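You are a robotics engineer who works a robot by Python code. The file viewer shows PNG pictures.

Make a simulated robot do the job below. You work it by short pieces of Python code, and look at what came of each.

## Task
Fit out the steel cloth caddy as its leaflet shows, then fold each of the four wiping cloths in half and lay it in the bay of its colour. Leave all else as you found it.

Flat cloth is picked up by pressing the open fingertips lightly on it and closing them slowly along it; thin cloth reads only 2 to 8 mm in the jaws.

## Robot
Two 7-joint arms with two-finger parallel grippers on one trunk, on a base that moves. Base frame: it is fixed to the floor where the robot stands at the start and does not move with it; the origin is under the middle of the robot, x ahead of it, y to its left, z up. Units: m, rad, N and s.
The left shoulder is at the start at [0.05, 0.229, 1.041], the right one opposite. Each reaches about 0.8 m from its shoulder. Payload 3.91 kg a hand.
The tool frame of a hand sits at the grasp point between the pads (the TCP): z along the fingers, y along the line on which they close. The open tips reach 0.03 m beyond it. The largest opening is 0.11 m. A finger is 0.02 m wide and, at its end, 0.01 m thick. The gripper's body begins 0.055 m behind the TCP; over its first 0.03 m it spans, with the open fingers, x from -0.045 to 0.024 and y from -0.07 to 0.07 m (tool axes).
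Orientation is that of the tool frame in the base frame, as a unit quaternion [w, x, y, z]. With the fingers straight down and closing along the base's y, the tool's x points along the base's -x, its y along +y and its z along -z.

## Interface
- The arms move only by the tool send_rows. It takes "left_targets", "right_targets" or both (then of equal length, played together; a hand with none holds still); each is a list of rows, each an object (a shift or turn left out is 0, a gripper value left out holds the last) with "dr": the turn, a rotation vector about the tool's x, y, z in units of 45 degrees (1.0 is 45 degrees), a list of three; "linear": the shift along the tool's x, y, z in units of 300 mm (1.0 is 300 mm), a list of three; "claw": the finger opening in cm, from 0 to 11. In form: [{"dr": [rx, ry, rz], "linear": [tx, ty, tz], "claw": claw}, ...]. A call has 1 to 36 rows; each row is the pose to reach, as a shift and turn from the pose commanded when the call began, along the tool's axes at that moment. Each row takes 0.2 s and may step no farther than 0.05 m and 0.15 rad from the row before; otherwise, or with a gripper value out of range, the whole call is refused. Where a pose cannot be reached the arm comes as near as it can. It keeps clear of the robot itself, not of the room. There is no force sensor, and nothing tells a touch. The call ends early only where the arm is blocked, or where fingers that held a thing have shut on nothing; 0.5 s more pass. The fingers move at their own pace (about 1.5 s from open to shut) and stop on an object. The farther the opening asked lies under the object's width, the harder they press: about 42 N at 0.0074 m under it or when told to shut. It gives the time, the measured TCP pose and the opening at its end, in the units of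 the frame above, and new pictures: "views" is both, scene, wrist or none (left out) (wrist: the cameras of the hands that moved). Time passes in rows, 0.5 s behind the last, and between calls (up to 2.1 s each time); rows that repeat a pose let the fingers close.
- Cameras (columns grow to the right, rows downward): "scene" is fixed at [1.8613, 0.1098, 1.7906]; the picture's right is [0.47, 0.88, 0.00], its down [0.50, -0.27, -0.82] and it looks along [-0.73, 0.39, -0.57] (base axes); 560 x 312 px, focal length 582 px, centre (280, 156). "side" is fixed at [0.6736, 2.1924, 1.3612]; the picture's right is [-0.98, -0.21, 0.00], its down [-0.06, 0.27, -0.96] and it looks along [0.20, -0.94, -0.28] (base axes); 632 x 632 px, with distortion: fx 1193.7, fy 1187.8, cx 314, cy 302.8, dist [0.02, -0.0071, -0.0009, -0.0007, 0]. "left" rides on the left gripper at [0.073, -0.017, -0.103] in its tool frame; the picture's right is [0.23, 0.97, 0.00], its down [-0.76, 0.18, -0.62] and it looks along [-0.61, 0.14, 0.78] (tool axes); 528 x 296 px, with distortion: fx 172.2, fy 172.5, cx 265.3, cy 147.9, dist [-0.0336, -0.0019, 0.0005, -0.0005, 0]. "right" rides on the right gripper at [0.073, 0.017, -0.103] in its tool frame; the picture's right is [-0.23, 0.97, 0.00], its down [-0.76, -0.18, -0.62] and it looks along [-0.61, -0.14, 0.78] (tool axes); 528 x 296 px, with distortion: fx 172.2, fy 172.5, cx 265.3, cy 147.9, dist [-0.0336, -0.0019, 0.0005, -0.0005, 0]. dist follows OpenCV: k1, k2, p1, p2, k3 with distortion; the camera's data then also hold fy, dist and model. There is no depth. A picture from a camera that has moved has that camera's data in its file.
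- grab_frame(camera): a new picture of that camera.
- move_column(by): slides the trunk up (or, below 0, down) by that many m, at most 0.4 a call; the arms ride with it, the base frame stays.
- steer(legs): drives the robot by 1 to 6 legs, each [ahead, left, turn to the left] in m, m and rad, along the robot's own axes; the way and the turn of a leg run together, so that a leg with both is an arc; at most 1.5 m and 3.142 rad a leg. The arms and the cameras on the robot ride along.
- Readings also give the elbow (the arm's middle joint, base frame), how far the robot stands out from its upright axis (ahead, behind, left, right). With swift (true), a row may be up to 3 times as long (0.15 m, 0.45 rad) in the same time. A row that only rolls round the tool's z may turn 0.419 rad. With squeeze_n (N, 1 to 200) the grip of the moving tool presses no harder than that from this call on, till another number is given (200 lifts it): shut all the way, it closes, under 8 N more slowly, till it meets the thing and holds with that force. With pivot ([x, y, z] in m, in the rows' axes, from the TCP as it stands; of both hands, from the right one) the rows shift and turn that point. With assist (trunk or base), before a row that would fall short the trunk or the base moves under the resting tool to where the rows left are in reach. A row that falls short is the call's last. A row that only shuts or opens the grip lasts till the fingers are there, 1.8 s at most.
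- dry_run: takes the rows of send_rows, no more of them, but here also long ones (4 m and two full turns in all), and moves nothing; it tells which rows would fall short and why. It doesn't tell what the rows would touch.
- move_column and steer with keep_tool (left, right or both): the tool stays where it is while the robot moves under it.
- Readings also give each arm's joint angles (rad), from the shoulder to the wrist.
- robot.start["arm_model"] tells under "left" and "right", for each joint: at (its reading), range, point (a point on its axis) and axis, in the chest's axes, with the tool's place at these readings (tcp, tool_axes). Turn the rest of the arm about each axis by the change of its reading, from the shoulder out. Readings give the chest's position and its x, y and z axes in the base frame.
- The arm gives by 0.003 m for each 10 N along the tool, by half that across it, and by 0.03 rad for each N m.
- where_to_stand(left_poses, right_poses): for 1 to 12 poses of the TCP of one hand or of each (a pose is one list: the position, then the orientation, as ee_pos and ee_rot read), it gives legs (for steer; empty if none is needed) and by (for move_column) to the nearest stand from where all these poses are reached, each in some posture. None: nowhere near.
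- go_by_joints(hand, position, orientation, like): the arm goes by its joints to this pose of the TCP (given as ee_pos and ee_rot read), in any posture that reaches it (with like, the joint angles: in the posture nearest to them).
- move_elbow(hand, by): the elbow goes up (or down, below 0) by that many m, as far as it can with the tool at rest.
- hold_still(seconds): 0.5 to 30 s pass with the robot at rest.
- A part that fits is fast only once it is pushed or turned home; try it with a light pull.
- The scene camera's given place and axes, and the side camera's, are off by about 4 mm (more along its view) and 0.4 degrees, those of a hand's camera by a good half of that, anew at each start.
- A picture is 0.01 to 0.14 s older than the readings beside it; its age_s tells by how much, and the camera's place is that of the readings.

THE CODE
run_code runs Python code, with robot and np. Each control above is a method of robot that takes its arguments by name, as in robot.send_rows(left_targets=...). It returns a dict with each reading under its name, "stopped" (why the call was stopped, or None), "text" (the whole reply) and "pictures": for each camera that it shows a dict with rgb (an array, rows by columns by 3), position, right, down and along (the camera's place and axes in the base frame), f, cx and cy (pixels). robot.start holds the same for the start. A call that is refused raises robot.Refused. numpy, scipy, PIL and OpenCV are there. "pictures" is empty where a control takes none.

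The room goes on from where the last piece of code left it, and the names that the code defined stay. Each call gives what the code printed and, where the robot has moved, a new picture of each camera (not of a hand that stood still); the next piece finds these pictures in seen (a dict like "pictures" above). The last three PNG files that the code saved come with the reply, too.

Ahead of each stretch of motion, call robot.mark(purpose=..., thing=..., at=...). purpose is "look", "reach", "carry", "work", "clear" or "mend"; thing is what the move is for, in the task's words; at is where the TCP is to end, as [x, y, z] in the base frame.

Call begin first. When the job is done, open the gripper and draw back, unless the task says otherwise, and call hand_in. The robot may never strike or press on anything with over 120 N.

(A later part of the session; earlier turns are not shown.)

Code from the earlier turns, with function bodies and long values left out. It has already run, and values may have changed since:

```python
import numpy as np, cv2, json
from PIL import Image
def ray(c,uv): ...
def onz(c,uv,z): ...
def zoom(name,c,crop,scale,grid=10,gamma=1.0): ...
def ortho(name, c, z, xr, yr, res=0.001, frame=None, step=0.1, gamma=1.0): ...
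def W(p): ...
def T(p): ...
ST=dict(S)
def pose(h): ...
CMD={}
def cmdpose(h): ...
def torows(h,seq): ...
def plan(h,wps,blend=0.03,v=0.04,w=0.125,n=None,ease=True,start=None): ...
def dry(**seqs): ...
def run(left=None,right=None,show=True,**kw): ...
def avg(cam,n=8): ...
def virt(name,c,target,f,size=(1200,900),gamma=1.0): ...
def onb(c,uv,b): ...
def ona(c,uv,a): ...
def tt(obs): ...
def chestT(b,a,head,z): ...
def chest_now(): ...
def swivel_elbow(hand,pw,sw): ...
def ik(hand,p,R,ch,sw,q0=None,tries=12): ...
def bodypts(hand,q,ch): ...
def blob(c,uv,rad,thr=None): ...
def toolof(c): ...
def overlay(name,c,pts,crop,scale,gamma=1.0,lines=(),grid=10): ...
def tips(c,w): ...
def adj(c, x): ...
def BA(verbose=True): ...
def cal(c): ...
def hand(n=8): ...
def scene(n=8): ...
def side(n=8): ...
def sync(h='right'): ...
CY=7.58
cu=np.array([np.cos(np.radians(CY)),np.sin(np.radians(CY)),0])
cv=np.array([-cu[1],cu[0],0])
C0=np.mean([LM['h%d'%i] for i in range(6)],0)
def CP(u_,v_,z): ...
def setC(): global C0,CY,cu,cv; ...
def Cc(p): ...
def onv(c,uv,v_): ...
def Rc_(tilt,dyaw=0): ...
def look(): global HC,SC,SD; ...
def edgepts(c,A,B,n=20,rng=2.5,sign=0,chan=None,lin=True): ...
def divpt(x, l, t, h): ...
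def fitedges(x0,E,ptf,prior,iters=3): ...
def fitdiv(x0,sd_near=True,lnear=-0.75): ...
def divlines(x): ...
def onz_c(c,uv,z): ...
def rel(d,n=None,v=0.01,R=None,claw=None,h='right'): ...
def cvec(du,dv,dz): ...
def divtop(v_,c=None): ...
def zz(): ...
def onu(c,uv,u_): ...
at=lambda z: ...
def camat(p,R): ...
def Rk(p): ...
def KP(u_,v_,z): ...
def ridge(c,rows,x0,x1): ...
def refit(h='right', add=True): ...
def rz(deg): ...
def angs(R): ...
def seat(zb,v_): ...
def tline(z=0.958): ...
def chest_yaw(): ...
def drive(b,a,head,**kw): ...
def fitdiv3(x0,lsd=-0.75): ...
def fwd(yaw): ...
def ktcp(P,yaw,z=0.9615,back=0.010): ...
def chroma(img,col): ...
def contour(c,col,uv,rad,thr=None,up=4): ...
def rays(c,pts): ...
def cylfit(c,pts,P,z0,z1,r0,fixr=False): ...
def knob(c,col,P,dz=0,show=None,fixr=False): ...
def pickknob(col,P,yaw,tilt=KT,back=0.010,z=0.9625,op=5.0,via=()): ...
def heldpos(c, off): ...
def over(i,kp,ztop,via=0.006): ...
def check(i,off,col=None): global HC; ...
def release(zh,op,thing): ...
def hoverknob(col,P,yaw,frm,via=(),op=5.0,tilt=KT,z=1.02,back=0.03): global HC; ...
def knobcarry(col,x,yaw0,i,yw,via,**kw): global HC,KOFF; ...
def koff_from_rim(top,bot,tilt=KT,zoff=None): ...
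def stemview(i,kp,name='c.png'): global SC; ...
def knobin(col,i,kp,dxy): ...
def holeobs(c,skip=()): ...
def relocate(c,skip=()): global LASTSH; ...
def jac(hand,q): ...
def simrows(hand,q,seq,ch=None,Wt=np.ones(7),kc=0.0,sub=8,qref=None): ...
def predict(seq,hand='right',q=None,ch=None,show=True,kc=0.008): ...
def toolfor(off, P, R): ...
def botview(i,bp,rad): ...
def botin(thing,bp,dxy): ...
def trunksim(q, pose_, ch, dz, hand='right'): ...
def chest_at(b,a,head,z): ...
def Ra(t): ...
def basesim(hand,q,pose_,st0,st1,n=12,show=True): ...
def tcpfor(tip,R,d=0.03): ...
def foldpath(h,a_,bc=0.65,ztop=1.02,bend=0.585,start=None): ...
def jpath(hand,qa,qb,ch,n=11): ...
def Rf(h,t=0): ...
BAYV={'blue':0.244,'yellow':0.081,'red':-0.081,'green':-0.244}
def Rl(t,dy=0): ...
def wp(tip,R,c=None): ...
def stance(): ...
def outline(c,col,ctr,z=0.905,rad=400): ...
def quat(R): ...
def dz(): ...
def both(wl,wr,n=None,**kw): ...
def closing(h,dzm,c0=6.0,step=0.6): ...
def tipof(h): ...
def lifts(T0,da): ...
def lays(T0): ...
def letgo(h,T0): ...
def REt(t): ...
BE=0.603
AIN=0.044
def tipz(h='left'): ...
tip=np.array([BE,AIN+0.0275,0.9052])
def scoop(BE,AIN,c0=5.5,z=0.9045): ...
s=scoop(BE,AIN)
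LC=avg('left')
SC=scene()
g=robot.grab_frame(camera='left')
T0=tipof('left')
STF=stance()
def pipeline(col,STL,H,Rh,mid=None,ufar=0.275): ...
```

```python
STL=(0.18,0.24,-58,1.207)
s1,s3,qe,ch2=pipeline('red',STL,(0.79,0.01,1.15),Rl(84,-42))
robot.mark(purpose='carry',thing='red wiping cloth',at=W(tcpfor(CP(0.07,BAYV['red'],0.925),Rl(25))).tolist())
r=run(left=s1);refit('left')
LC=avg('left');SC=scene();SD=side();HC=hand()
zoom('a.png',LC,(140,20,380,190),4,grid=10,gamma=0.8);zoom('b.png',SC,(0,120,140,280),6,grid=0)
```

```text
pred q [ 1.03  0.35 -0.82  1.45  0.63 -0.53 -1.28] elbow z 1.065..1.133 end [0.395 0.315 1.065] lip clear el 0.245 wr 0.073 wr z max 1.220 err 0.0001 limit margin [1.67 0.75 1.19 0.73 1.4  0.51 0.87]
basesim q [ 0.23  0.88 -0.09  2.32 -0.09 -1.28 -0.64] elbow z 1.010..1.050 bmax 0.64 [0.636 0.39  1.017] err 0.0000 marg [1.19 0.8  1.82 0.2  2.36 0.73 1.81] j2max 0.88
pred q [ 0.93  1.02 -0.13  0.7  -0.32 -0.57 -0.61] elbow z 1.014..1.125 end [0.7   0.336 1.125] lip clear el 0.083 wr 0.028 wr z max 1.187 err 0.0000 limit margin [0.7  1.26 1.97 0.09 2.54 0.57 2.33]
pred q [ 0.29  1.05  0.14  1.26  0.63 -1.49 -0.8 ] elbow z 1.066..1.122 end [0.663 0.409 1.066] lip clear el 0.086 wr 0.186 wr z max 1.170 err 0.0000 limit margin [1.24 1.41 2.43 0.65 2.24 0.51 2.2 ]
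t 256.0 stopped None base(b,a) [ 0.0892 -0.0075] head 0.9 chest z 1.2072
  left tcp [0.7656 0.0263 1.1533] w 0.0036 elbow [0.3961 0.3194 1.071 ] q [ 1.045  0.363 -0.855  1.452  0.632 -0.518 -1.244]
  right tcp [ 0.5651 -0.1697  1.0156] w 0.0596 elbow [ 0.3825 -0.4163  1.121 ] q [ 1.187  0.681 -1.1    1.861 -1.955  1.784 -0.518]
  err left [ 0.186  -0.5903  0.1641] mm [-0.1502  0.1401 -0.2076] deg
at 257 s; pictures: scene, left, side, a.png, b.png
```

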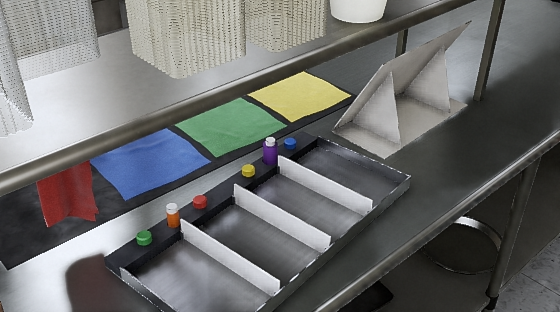

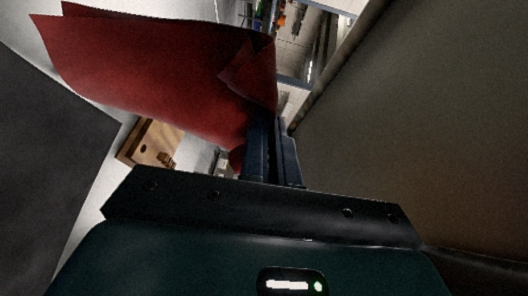

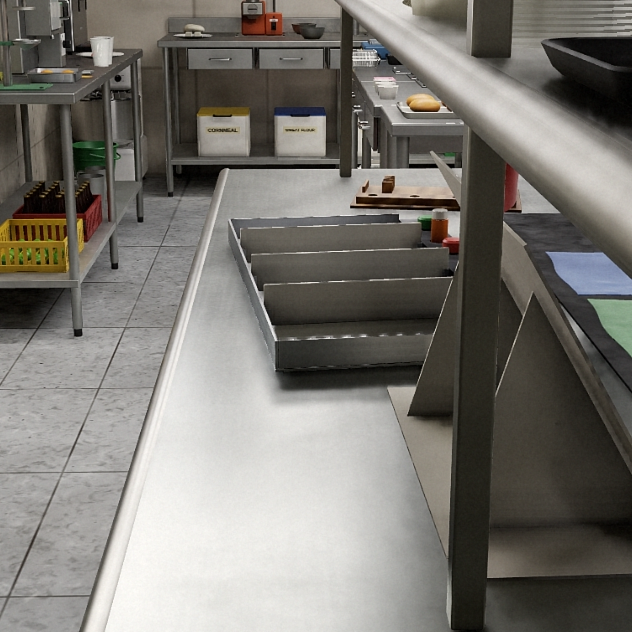

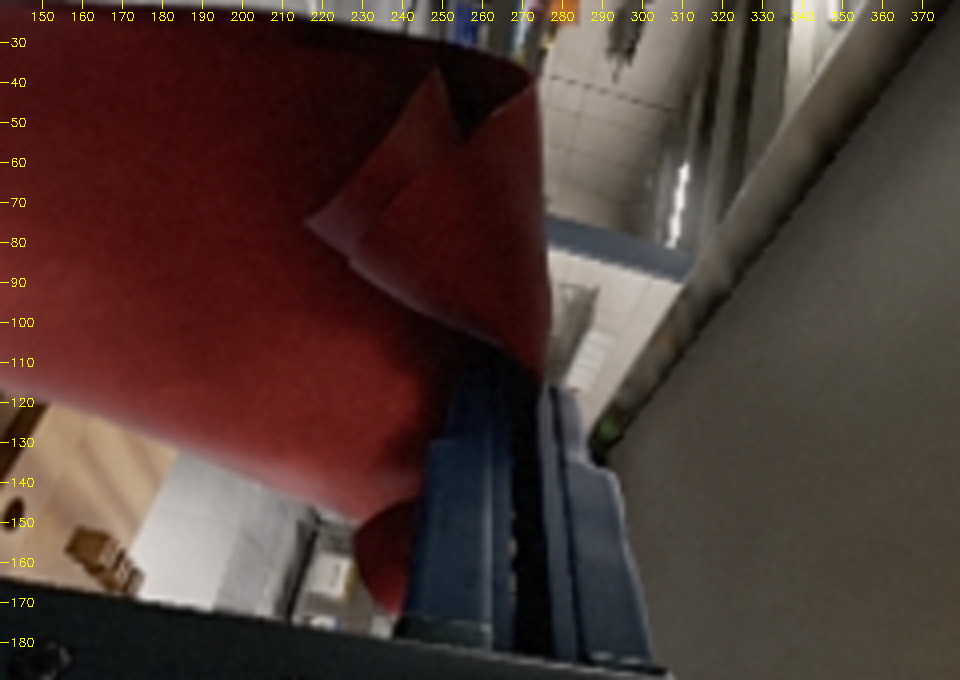

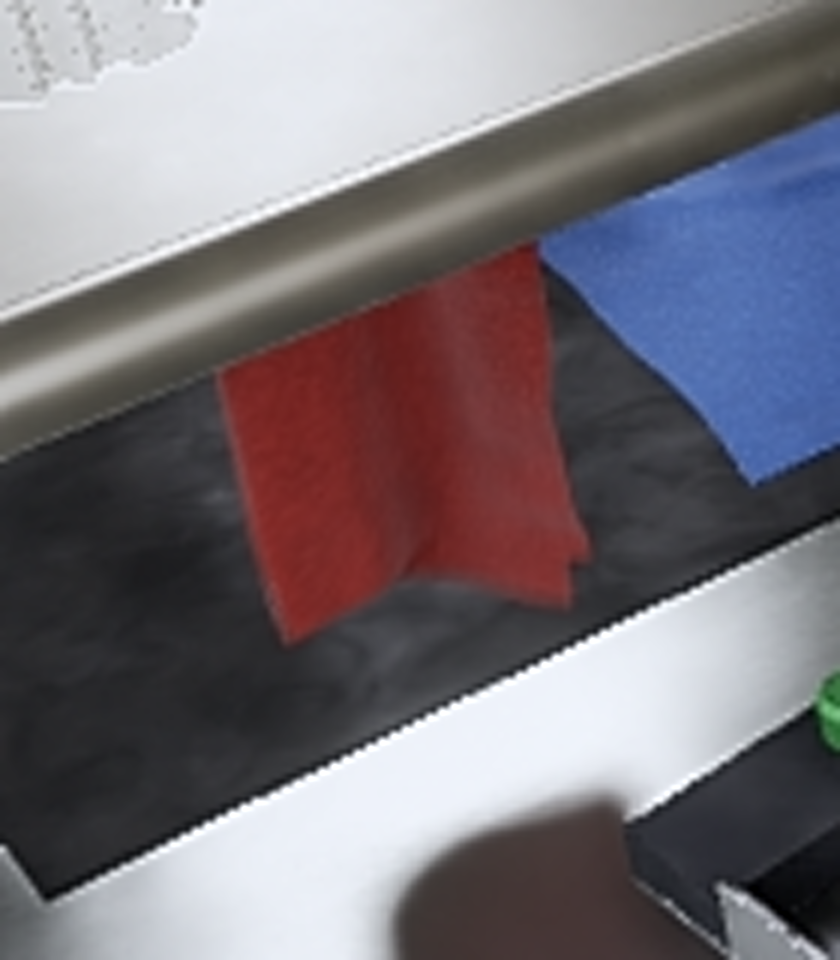

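```python
print(tipof('left'))
print(tt([(LC,(29,14)),(SC,(94.5,220.7))]));print(tt([(LC,(61,2)),(SC,(98,212.5))]))
o,v=ray(SC,(47.7,226.7));print([T(o+v*(z-o[2])/v[2]).round(3) for z in(0.93,0.95,0.97)])
zoom('a.png',LC,(0,0,300,190),4,grid=20,gamma=0.7)
Image.fromarray(cv2.resize(HC['rgb'],None,fx=2,fy=2,interpolation=cv2.INTER_CUBIC)).save('b.png')
```

```text
[0.7901 0.0095 1.15  ]
(array([0.8209, 0.0318, 0.9351]), [0.0004, 0.0004])
(array([0.8344, 0.038 , 0.9639]), [0.0003, 0.0003])
[array([ 0.764, -0.054,  0.93 ]), array([ 0.789, -0.06 ,  0.95 ]), array([ 0.814, -0.066,  0.97 ])]
at 257 s; pictures: a.png, b.png
```

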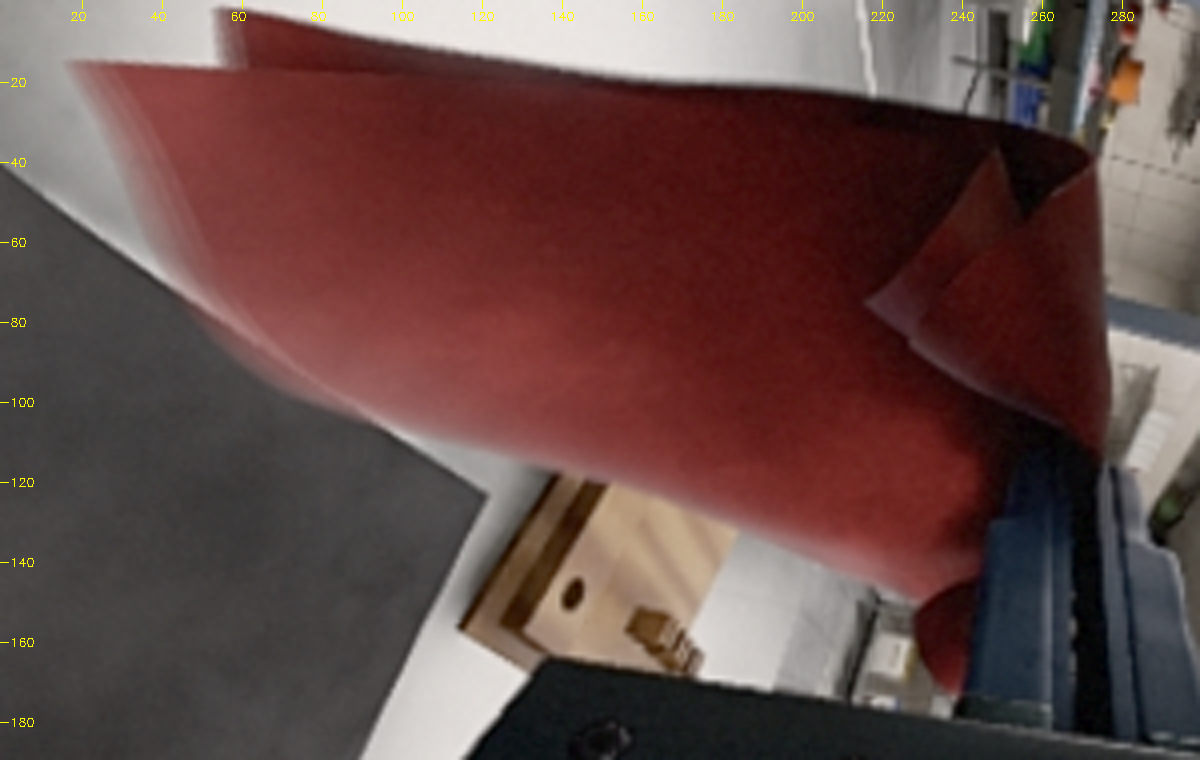

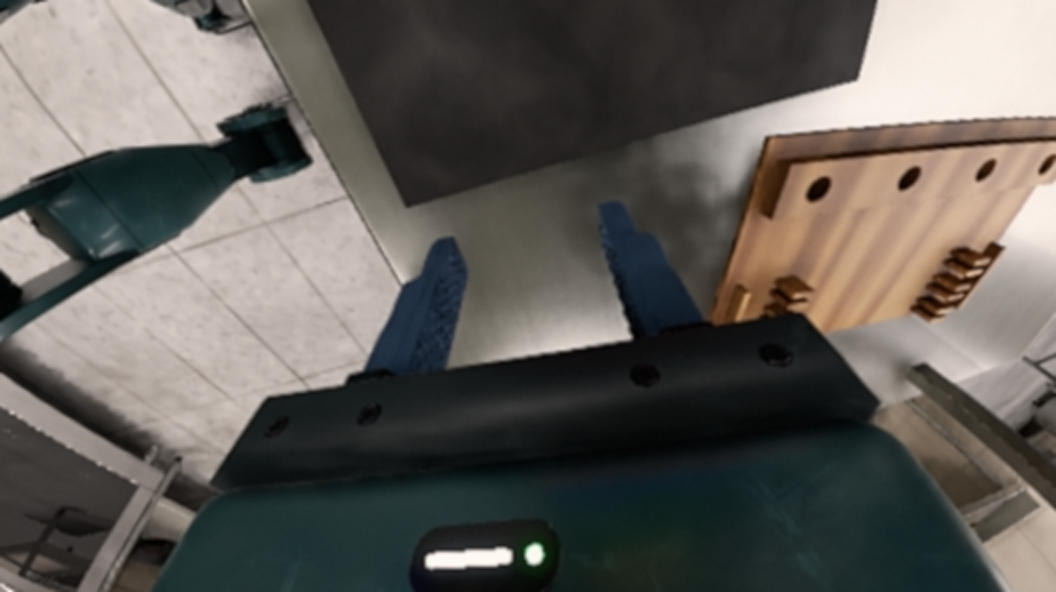

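```python
hold=CMD['left']
q2=basesim('left',np.array(ST['left_joint angles']),hold,stance(),STL)
r=drive(*STL[:3],keep_tool='left');print(r.get('cut short'),ST['stands out'],T(ST['left_ee_pos'])-T(hold[0]))
```

```text
basesim q [ 0.24  0.93 -0.12  2.32 -0.09 -1.28 -0.59] elbow z 1.018..1.056 bmax 0.64 [0.644 0.396 1.03 ] err 0.0000 marg [1.19 0.81 1.79 0.2  2.36 0.73 1.85] j2max 0.93
t 266.0 stopped None base(b,a) [0.1811 0.2454] head -57.7 chest z 1.207
  left tcp [0.7651 0.0348 1.1537] w 0.0036 elbow [0.6331 0.396  1.016 ] q [ 0.23   0.873 -0.084  2.318 -0.094 -1.278 -0.653]
  right tcp [ 0.2916 -0.2449  1.0157] w 0.0596 elbow [-0.0137 -0.2187  1.121 ] q [ 1.187  0.681 -1.098  1.861 -1.955  1.784 -0.518]
None [0.52, 0.3, 0.54, 0.48] [-0.0004  0.0084  0.0005]
at 266 s; pictures: scene, right, left, side
```

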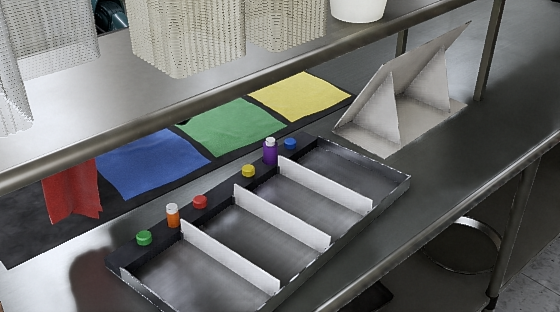

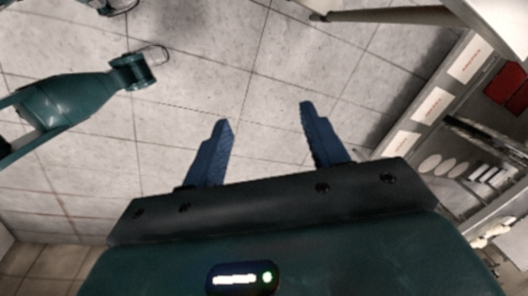

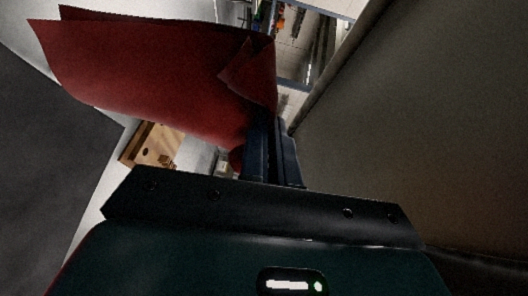

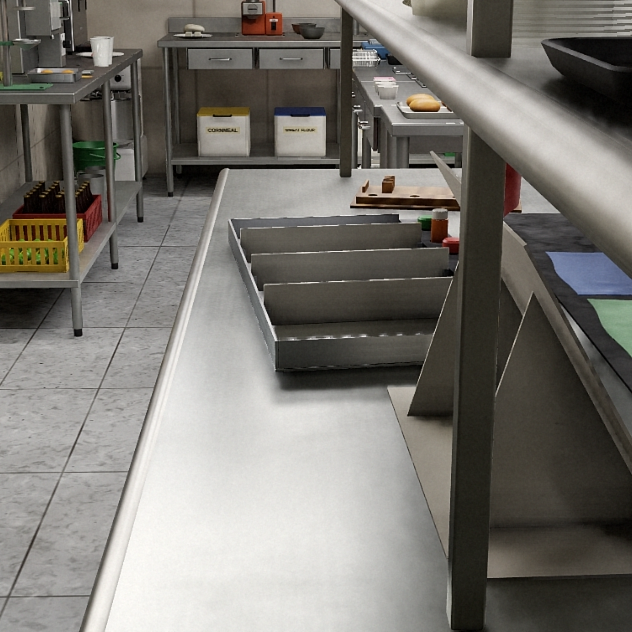

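```python
LC=avg('left');SC=scene()
zoom('a.png',LC,(0,0,300,190),4,grid=20,gamma=0.7);zoom('b.png',SC,(20,150,120,240),9,grid=10)
v=BAYV['red']
s2=plan('left',[wp(CP(-0.10,v-0.01,1.17),Rl(92,-14),0),wp(CP(-0.01,v,1.19),Rl(95,-3),0),wp(CP(0.06,v,1.185),Rl(94),0),wp(CP(0.17,v,1.155),Rl(88),0),wp(CP(0.265,v,1.145),Rl(85),0)],v=0.025,blend=0.03)
Q=predict(s2,'left');dry(left=s2)
def handtop(seq):
    worst=1
    for p,R,c in seq:
        for z_ in(-0.055,-0.085,-0.12):
            for y_ in(-0.07,0.07):
                for x_ in(-0.045,0.03):
                    P=T(p+R@[x_,y_,z_]);d=min(np.hypot(P[0]-bb,P[2]-1.28)-0.022 for bb in(0.70,1.05))
                    if 0.70<P[0]<1.05: d=min(d,1.295-P[2])
                    worst=min(worst,d)
    return round(worst,3)
print('hand to shelf',handtop(s2))
```

```text
pred q [ 0.85  1.   -0.09  0.77 -0.35 -0.6  -0.57] elbow z 1.004..1.111 end [0.693 0.346 1.111] lip clear el 0.097 wr 0.043 wr z max 1.173 err 0.0001 limit margin [0.64 1.21 2.04 0.03 2.45 0.64 2.36]
{'left': 24} every row is in reach
hand to shelf 0.02
at 267 s; pictures: scene, side, a.png, b.png
```

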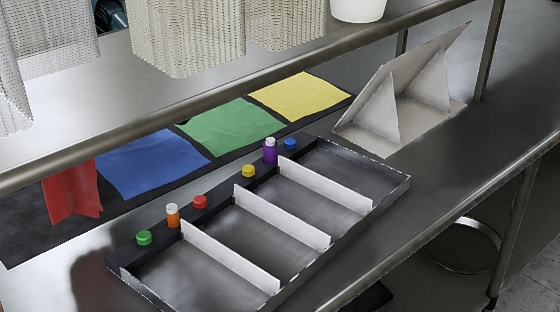

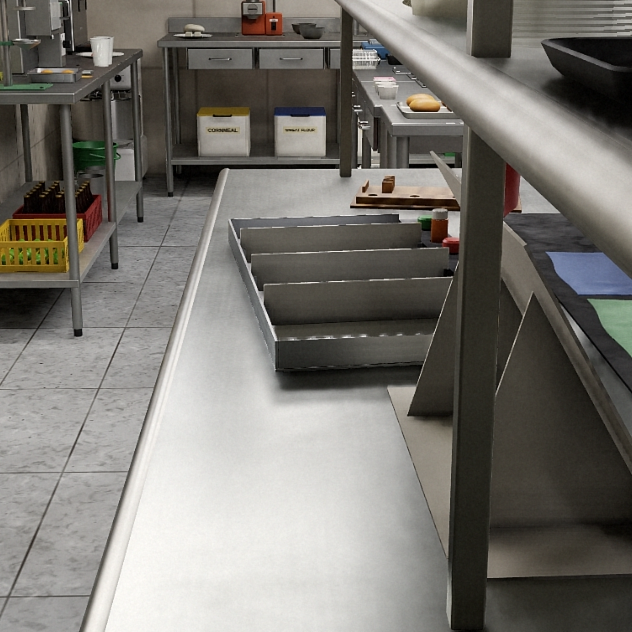

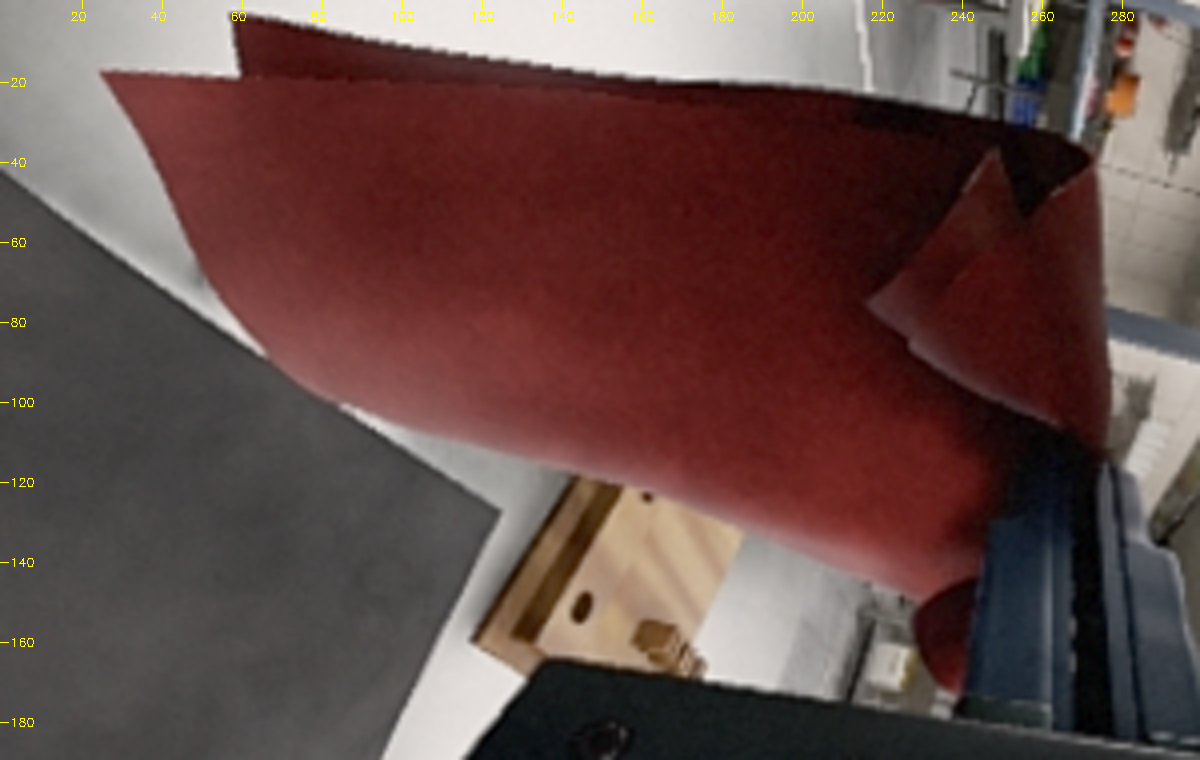

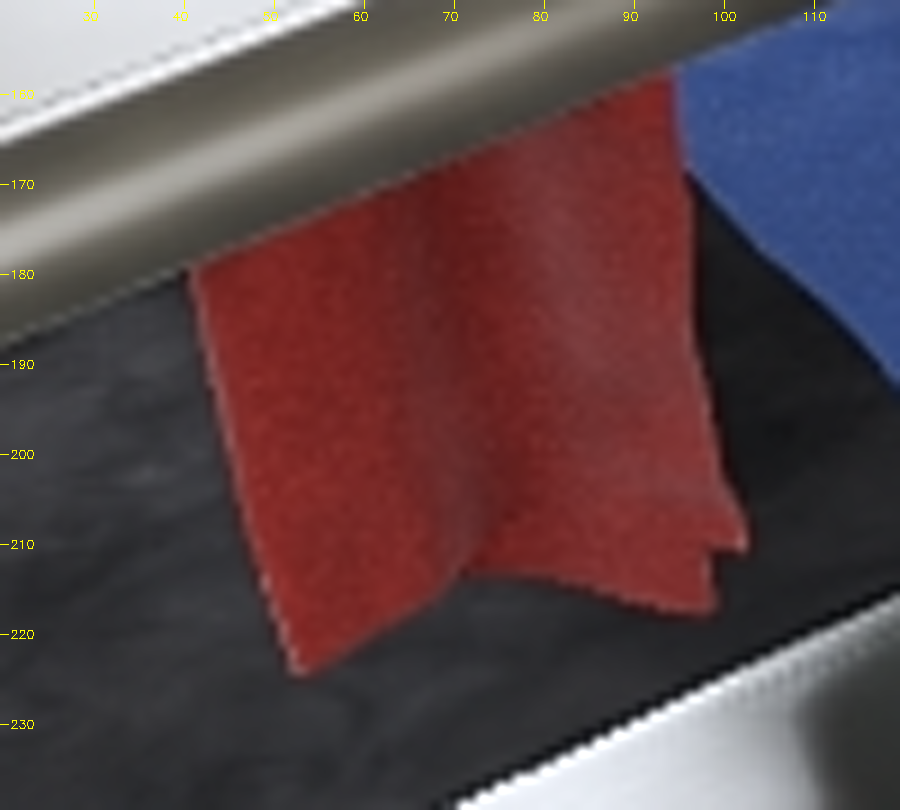

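```python
pl,Rl_=pose('left');tp=T(pl+0.03*Rl_[:,2])
for o in([(LC,(25,17.5)),(SC,(99.3,218))],[(LC,(58,4)),(SC,(103,211))]):
    P,e=tt(o);d=P-tp;print(P,e,'ahead %.3f left %.3f down %.3f'%(d@fwd(CY-42),d@fwd(CY+48),-d[2]))
r=run(left=s2);refit('left')
LC=avg('left',3);SC=scene();SD=side()
zoom('a.png',SC,(130,130,330,312),5,grid=10);zoom('b.png',SD,(220,60,480,300),4,grid=20)
```

```text
[0.8183 0.0431 0.9349] [0.0011, 0.0011] ahead 0.009 left 0.037 down 0.216
[0.834  0.0483 0.9623] [0.0017, 0.0017] ahead 0.019 left 0.050 down 0.188
t 271.9 stopped None base(b,a) [0.1812 0.2454] head -57.7 chest z 1.2069
  left tcp [1.1601 0.2739 1.1475] w 0.0036 elbow [0.6929 0.3448 1.1111] q [ 0.852  1.    -0.094  0.766 -0.354 -0.6   -0.564]
  right tcp [ 0.2918 -0.2454  1.0154] w 0.0596 elbow [-0.0137 -0.2187  1.121 ] q [ 1.189  0.681 -1.098  1.861 -1.955  1.784 -0.518]
  err left [-0.3747  0.1129 -0.1147] mm [0.2283 0.0029 0.2435] deg
at 273 s; pictures: scene, left, side, a.png, b.png
```

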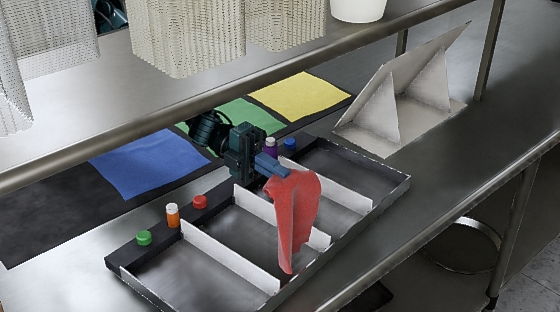

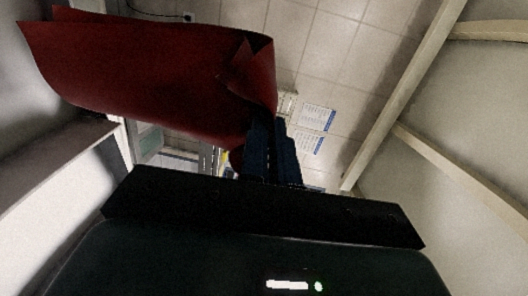

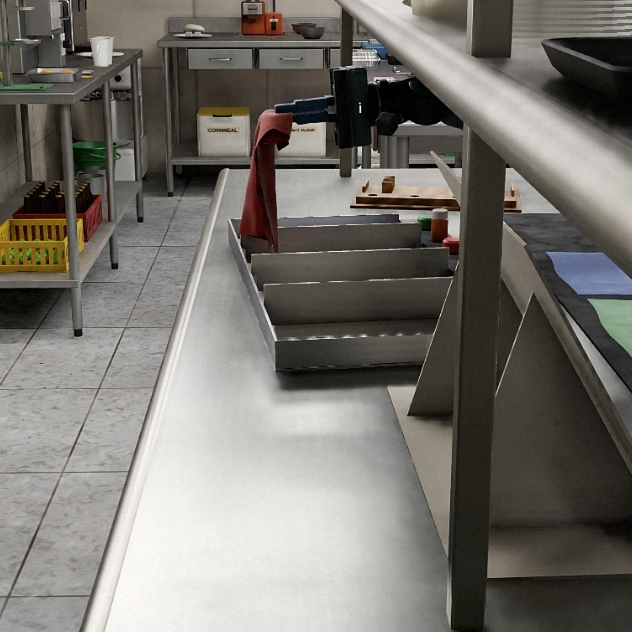

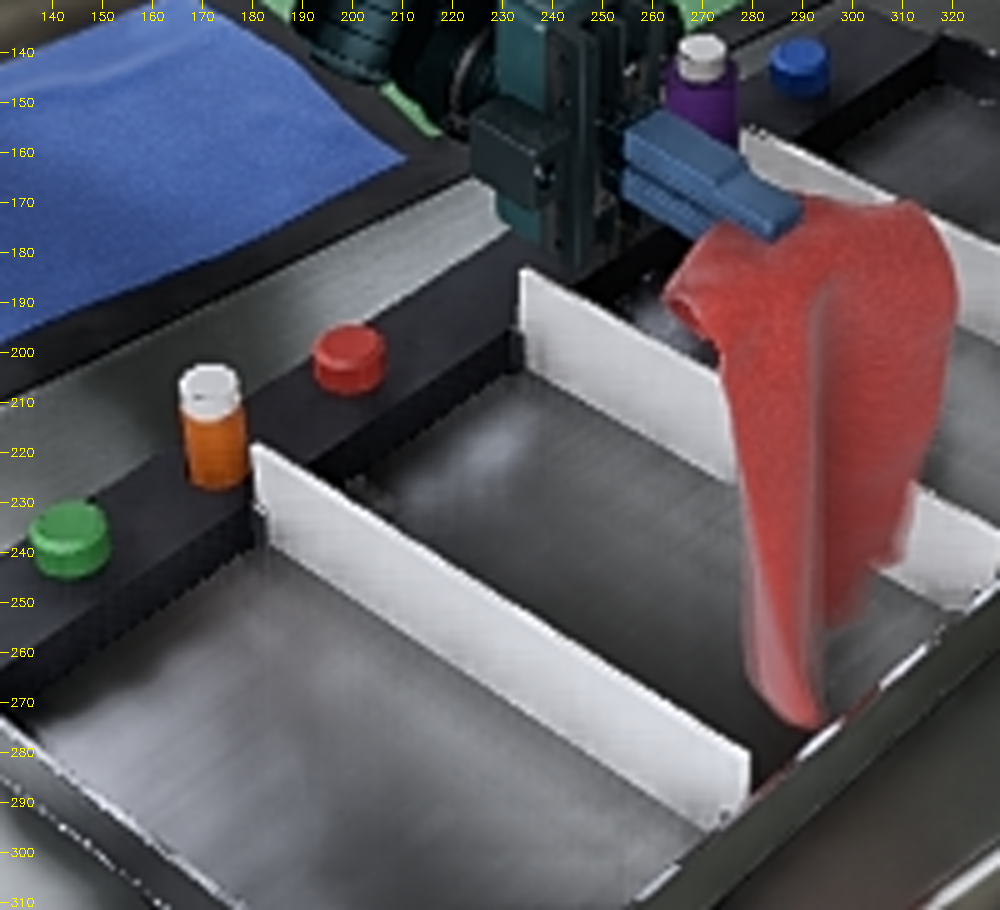

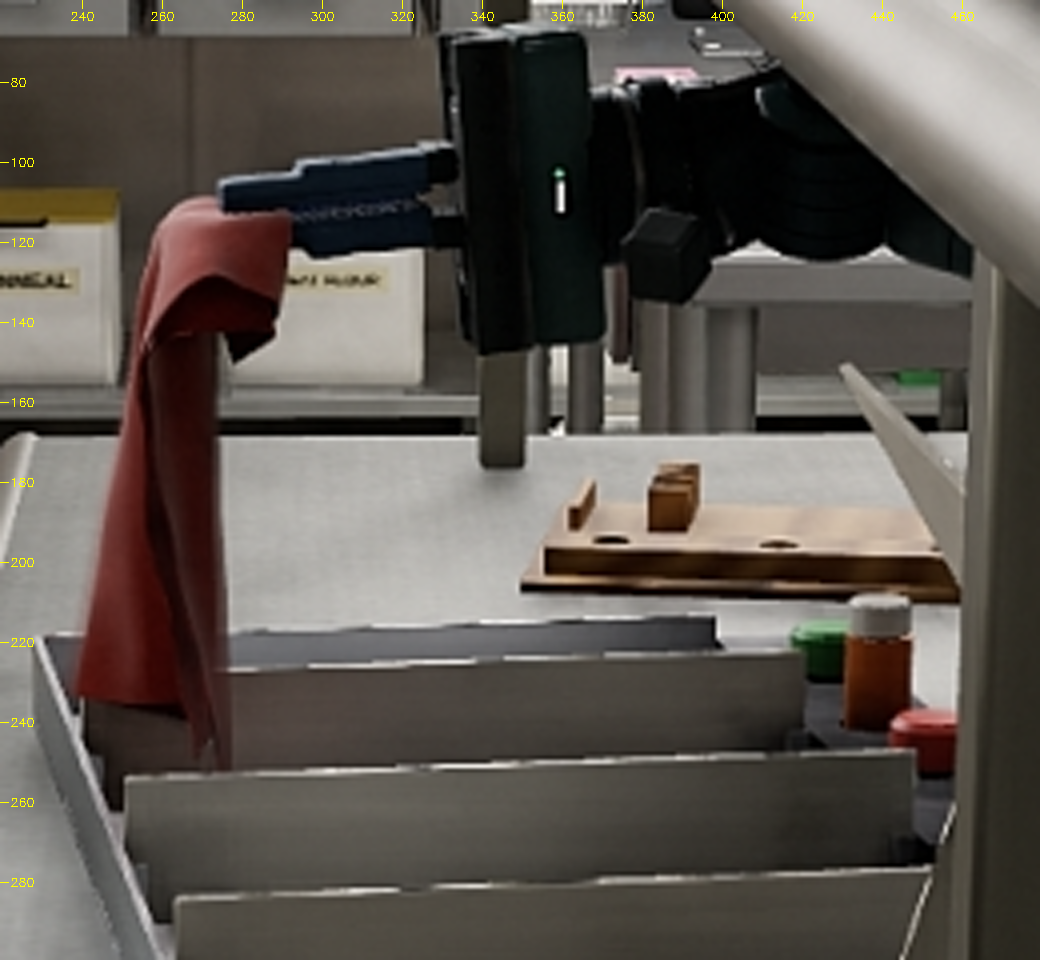

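```python
P,e=tt([(SC,(292,275)),(SD,(239,234))]);print(Cc(P),e)
s3=plan('left',[wp(CP(0.262,v,1.112),Rl(82),0),wp(CP(0.24,v,1.072),Rl(74),0),wp(CP(0.18,v,1.012),Rl(56),0),wp(CP(0.125,v,0.968),Rl(36),0)],v=0.018,w=0.1,blend=0.02)
Q=predict(s3,'left');print(len(s3),handtop(s3))
r=run(left=s3)
LC=avg('left',3);SC=scene();SD=side()
zoom('a.png',SC,(170,150,340,300),6,grid=10);zoom('b.png',SD,(220,120,480,300),4,grid=20)
```

```text
[ 0.3169 -0.1308  0.957 ] [0.0021, 0.0021]
pred q [ 0.47  1.04  0.07  1.15  0.46 -1.37 -0.86] elbow z 1.077..1.108 end [0.672 0.393 1.077] lip clear el 0.100 wr 0.193 wr z max 1.158 err 0.0000 limit margin [1.41 1.4  2.47 0.73 2.4  0.64 2.14]
14 0.037
t 275.9 stopped None base(b,a) [0.1812 0.2454] head -57.7 chest z 1.2069
  left tcp [1.034  0.2566 0.992 ] w 0.0036 elbow [0.6711 0.3912 1.0741] q [ 0.469  1.026  0.086  1.147  0.449 -1.368 -0.876]
  right tcp [ 0.2918 -0.2454  1.0154] w 0.0596 elbow [-0.0137 -0.2187  1.121 ] q [ 1.189  0.681 -1.098  1.861 -1.955  1.784 -0.518]
  err left [ 0.113  -0.3238 -0.2705] mm [-0.1049 -0.082  -0.2485] deg
at 276 s; pictures: scene, left, side, a.png, b.png
```

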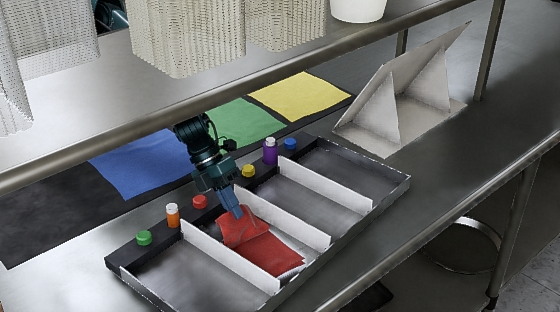

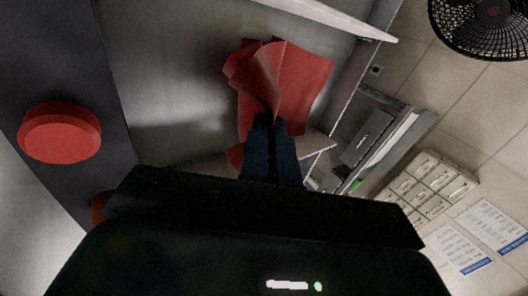

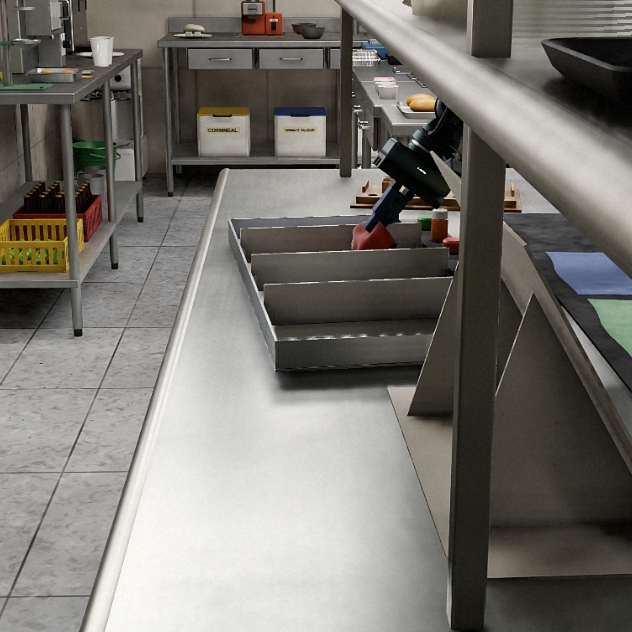

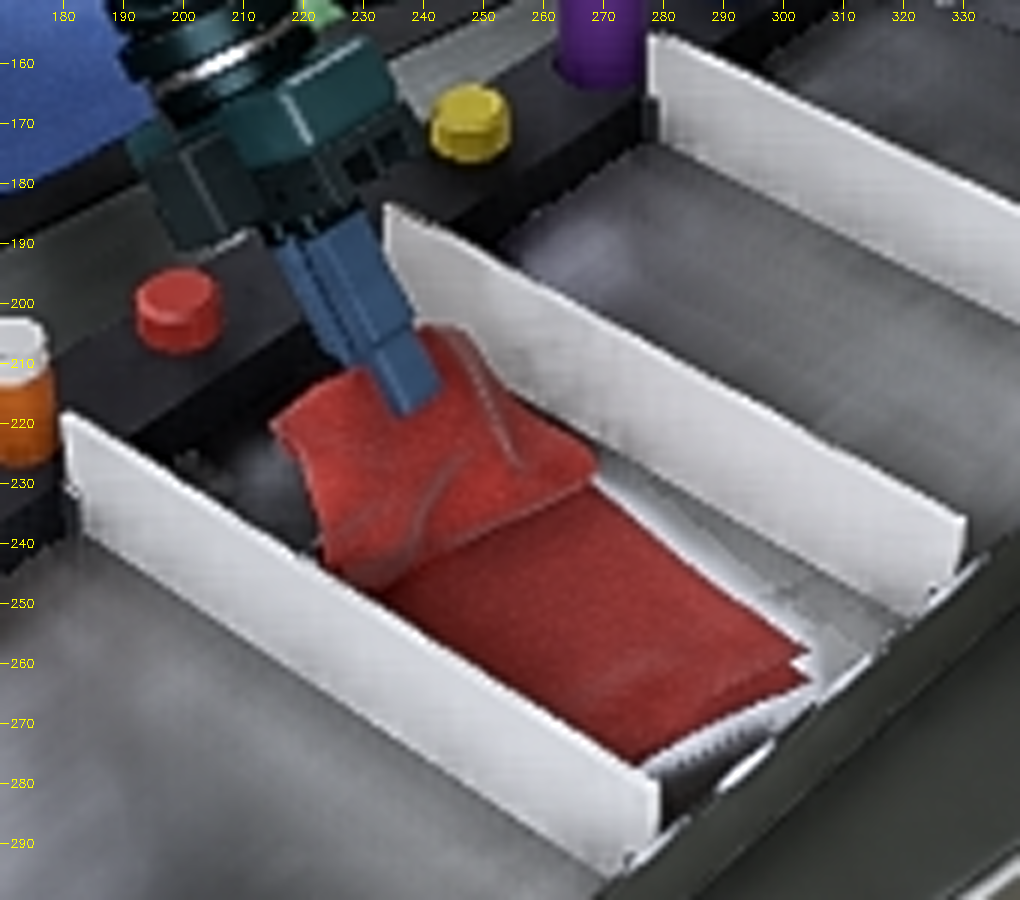

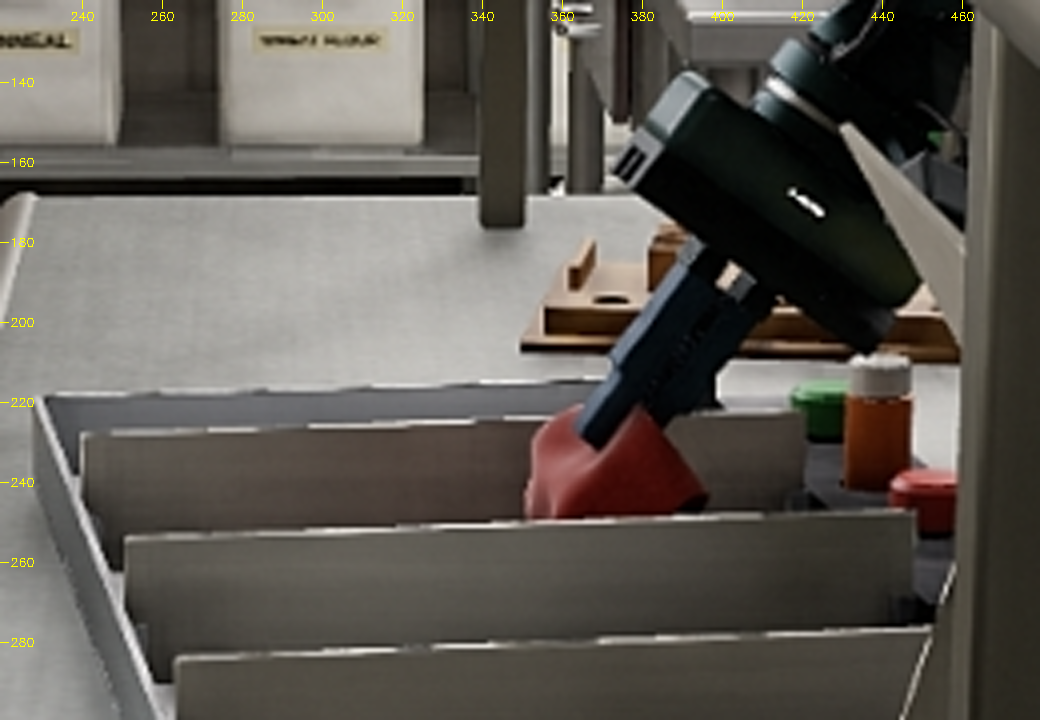

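```python
def CW(P): 
    P=np.asarray(P,float);return W(C0+np.outer(P[:,0],cu)+np.outer(P[:,1],cv)+np.outer(P[:,2],[0,0,1]))
for uv in[(304.5,262.5),(304.5,258),(276,277),(268,229.5)]: print(uv,Cc(T(onz(SC,uv,0.909))).round(3))
ortho('a.png',SC,0.909,(0.0,0.34),(-0.2,0.04),0.0004,frame=CW,step=0.05)
ortho('b.png',LC,0.909,(0.0,0.34),(-0.2,0.04),0.0004,frame=CW,step=0.05,gamma=0.7)
zoom('c.png',LC,(180,10,380,190),5,grid=10,gamma=0.7)
```

```text
(304.5, 262.5) [ 0.287 -0.05   0.909]
(304.5, 258) [ 0.279 -0.04   0.909]
(276, 277) [ 0.269 -0.121  0.909]
(268, 229.5) [ 0.159 -0.023  0.909]
at 276 s; pictures: a.png, b.png, c.png
```

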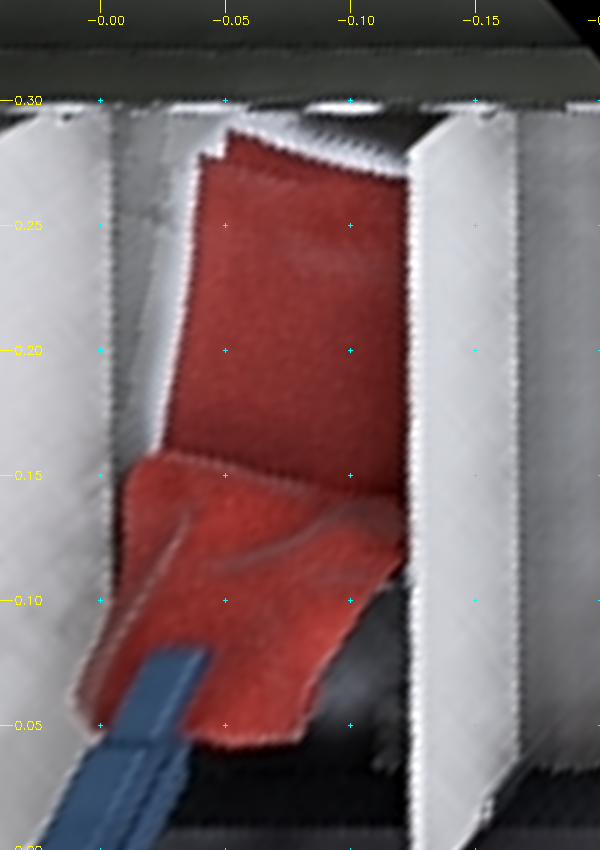

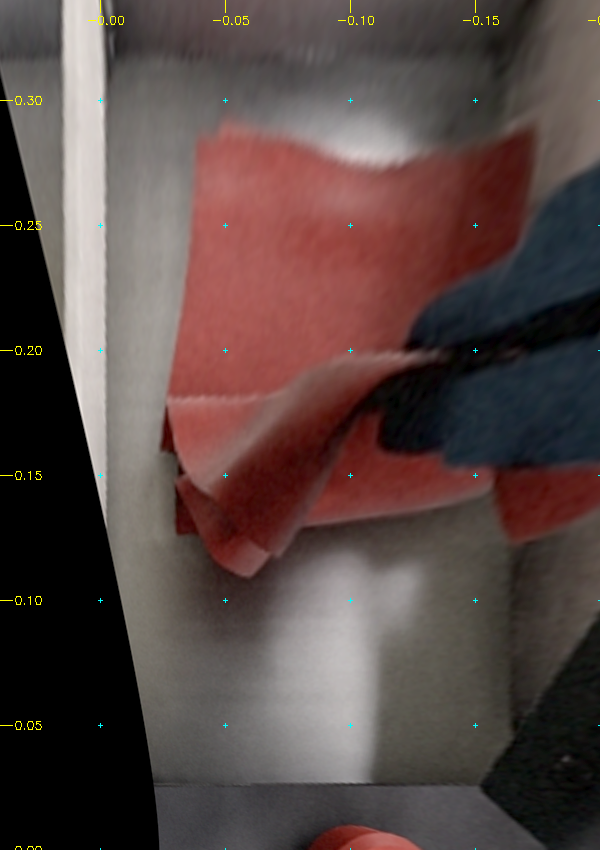

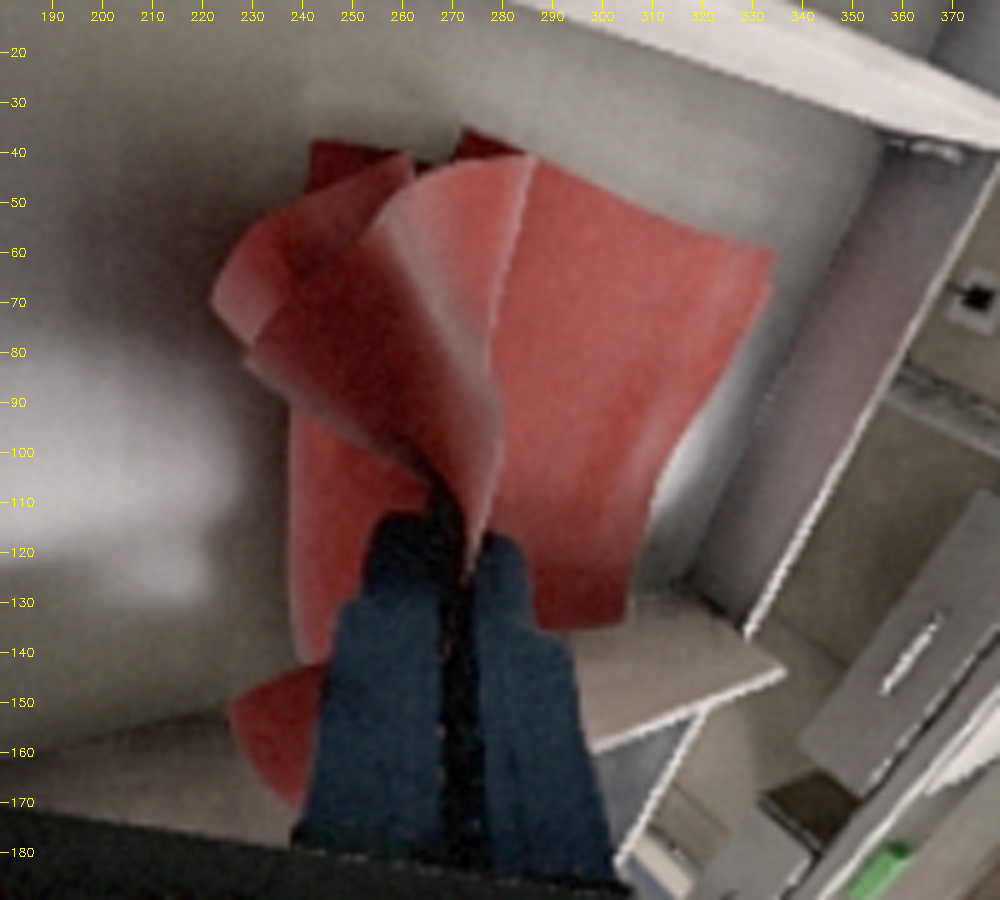

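```python
s4=plan('left',[wp(CP(0.10,v+0.002,0.955),Rl(26),0),wp(CP(0.086,v+0.003,0.944),Rl(17),0),wp(CP(0.088,v+0.003,0.922),Rl(10),0)],v=0.012,w=0.09,blend=0.008)
Q=predict(s4,'left');print(len(s4),handtop(s4));dry(left=s4)
r=run(left=s4)
LC=avg('left',4);SC=scene()
zoom('a.png',SC,(170,150,340,300),6,grid=10)
ortho('b.png',LC,0.909,(0.0,0.34),(-0.2,0.04),0.0004,frame=CW,step=0.05,gamma=0.7)
zoom('c.png',LC,(160,10,380,190),5,grid=10,gamma=0.7)
```

```text
pred q [ 0.83  0.97 -0.05  0.71  0.57 -1.59 -1.11] elbow z 1.075..1.103 end [0.691 0.34  1.103] lip clear el 0.105 wr 0.194 wr z max 1.154 err 0.0000 limit margin [1.44 1.37 2.48 0.67 2.28 0.41 1.89]
7 0.131
{'left': 7} every row is in reach
t 277.8 stopped None base(b,a) [0.1812 0.2454] head -57.7 chest z 1.2069
  left tcp [1.0088 0.2563 0.9521] w 0.0036 elbow [0.6907 0.3392 1.1029] q [ 0.833  0.969 -0.042  0.705  0.564 -1.59  -1.115]
  right tcp [ 0.2917 -0.2454  1.0155] w 0.0596 elbow [-0.0137 -0.2187  1.121 ] q [ 1.189  0.681 -1.098  1.861 -1.955  1.784 -0.518]
  err left [-0.2789 -0.3879  0.5558] mm [-0.2366  0.1945 -0.2677] deg
at 278 s; pictures: scene, left, side, a.png, b.png, c.png
```

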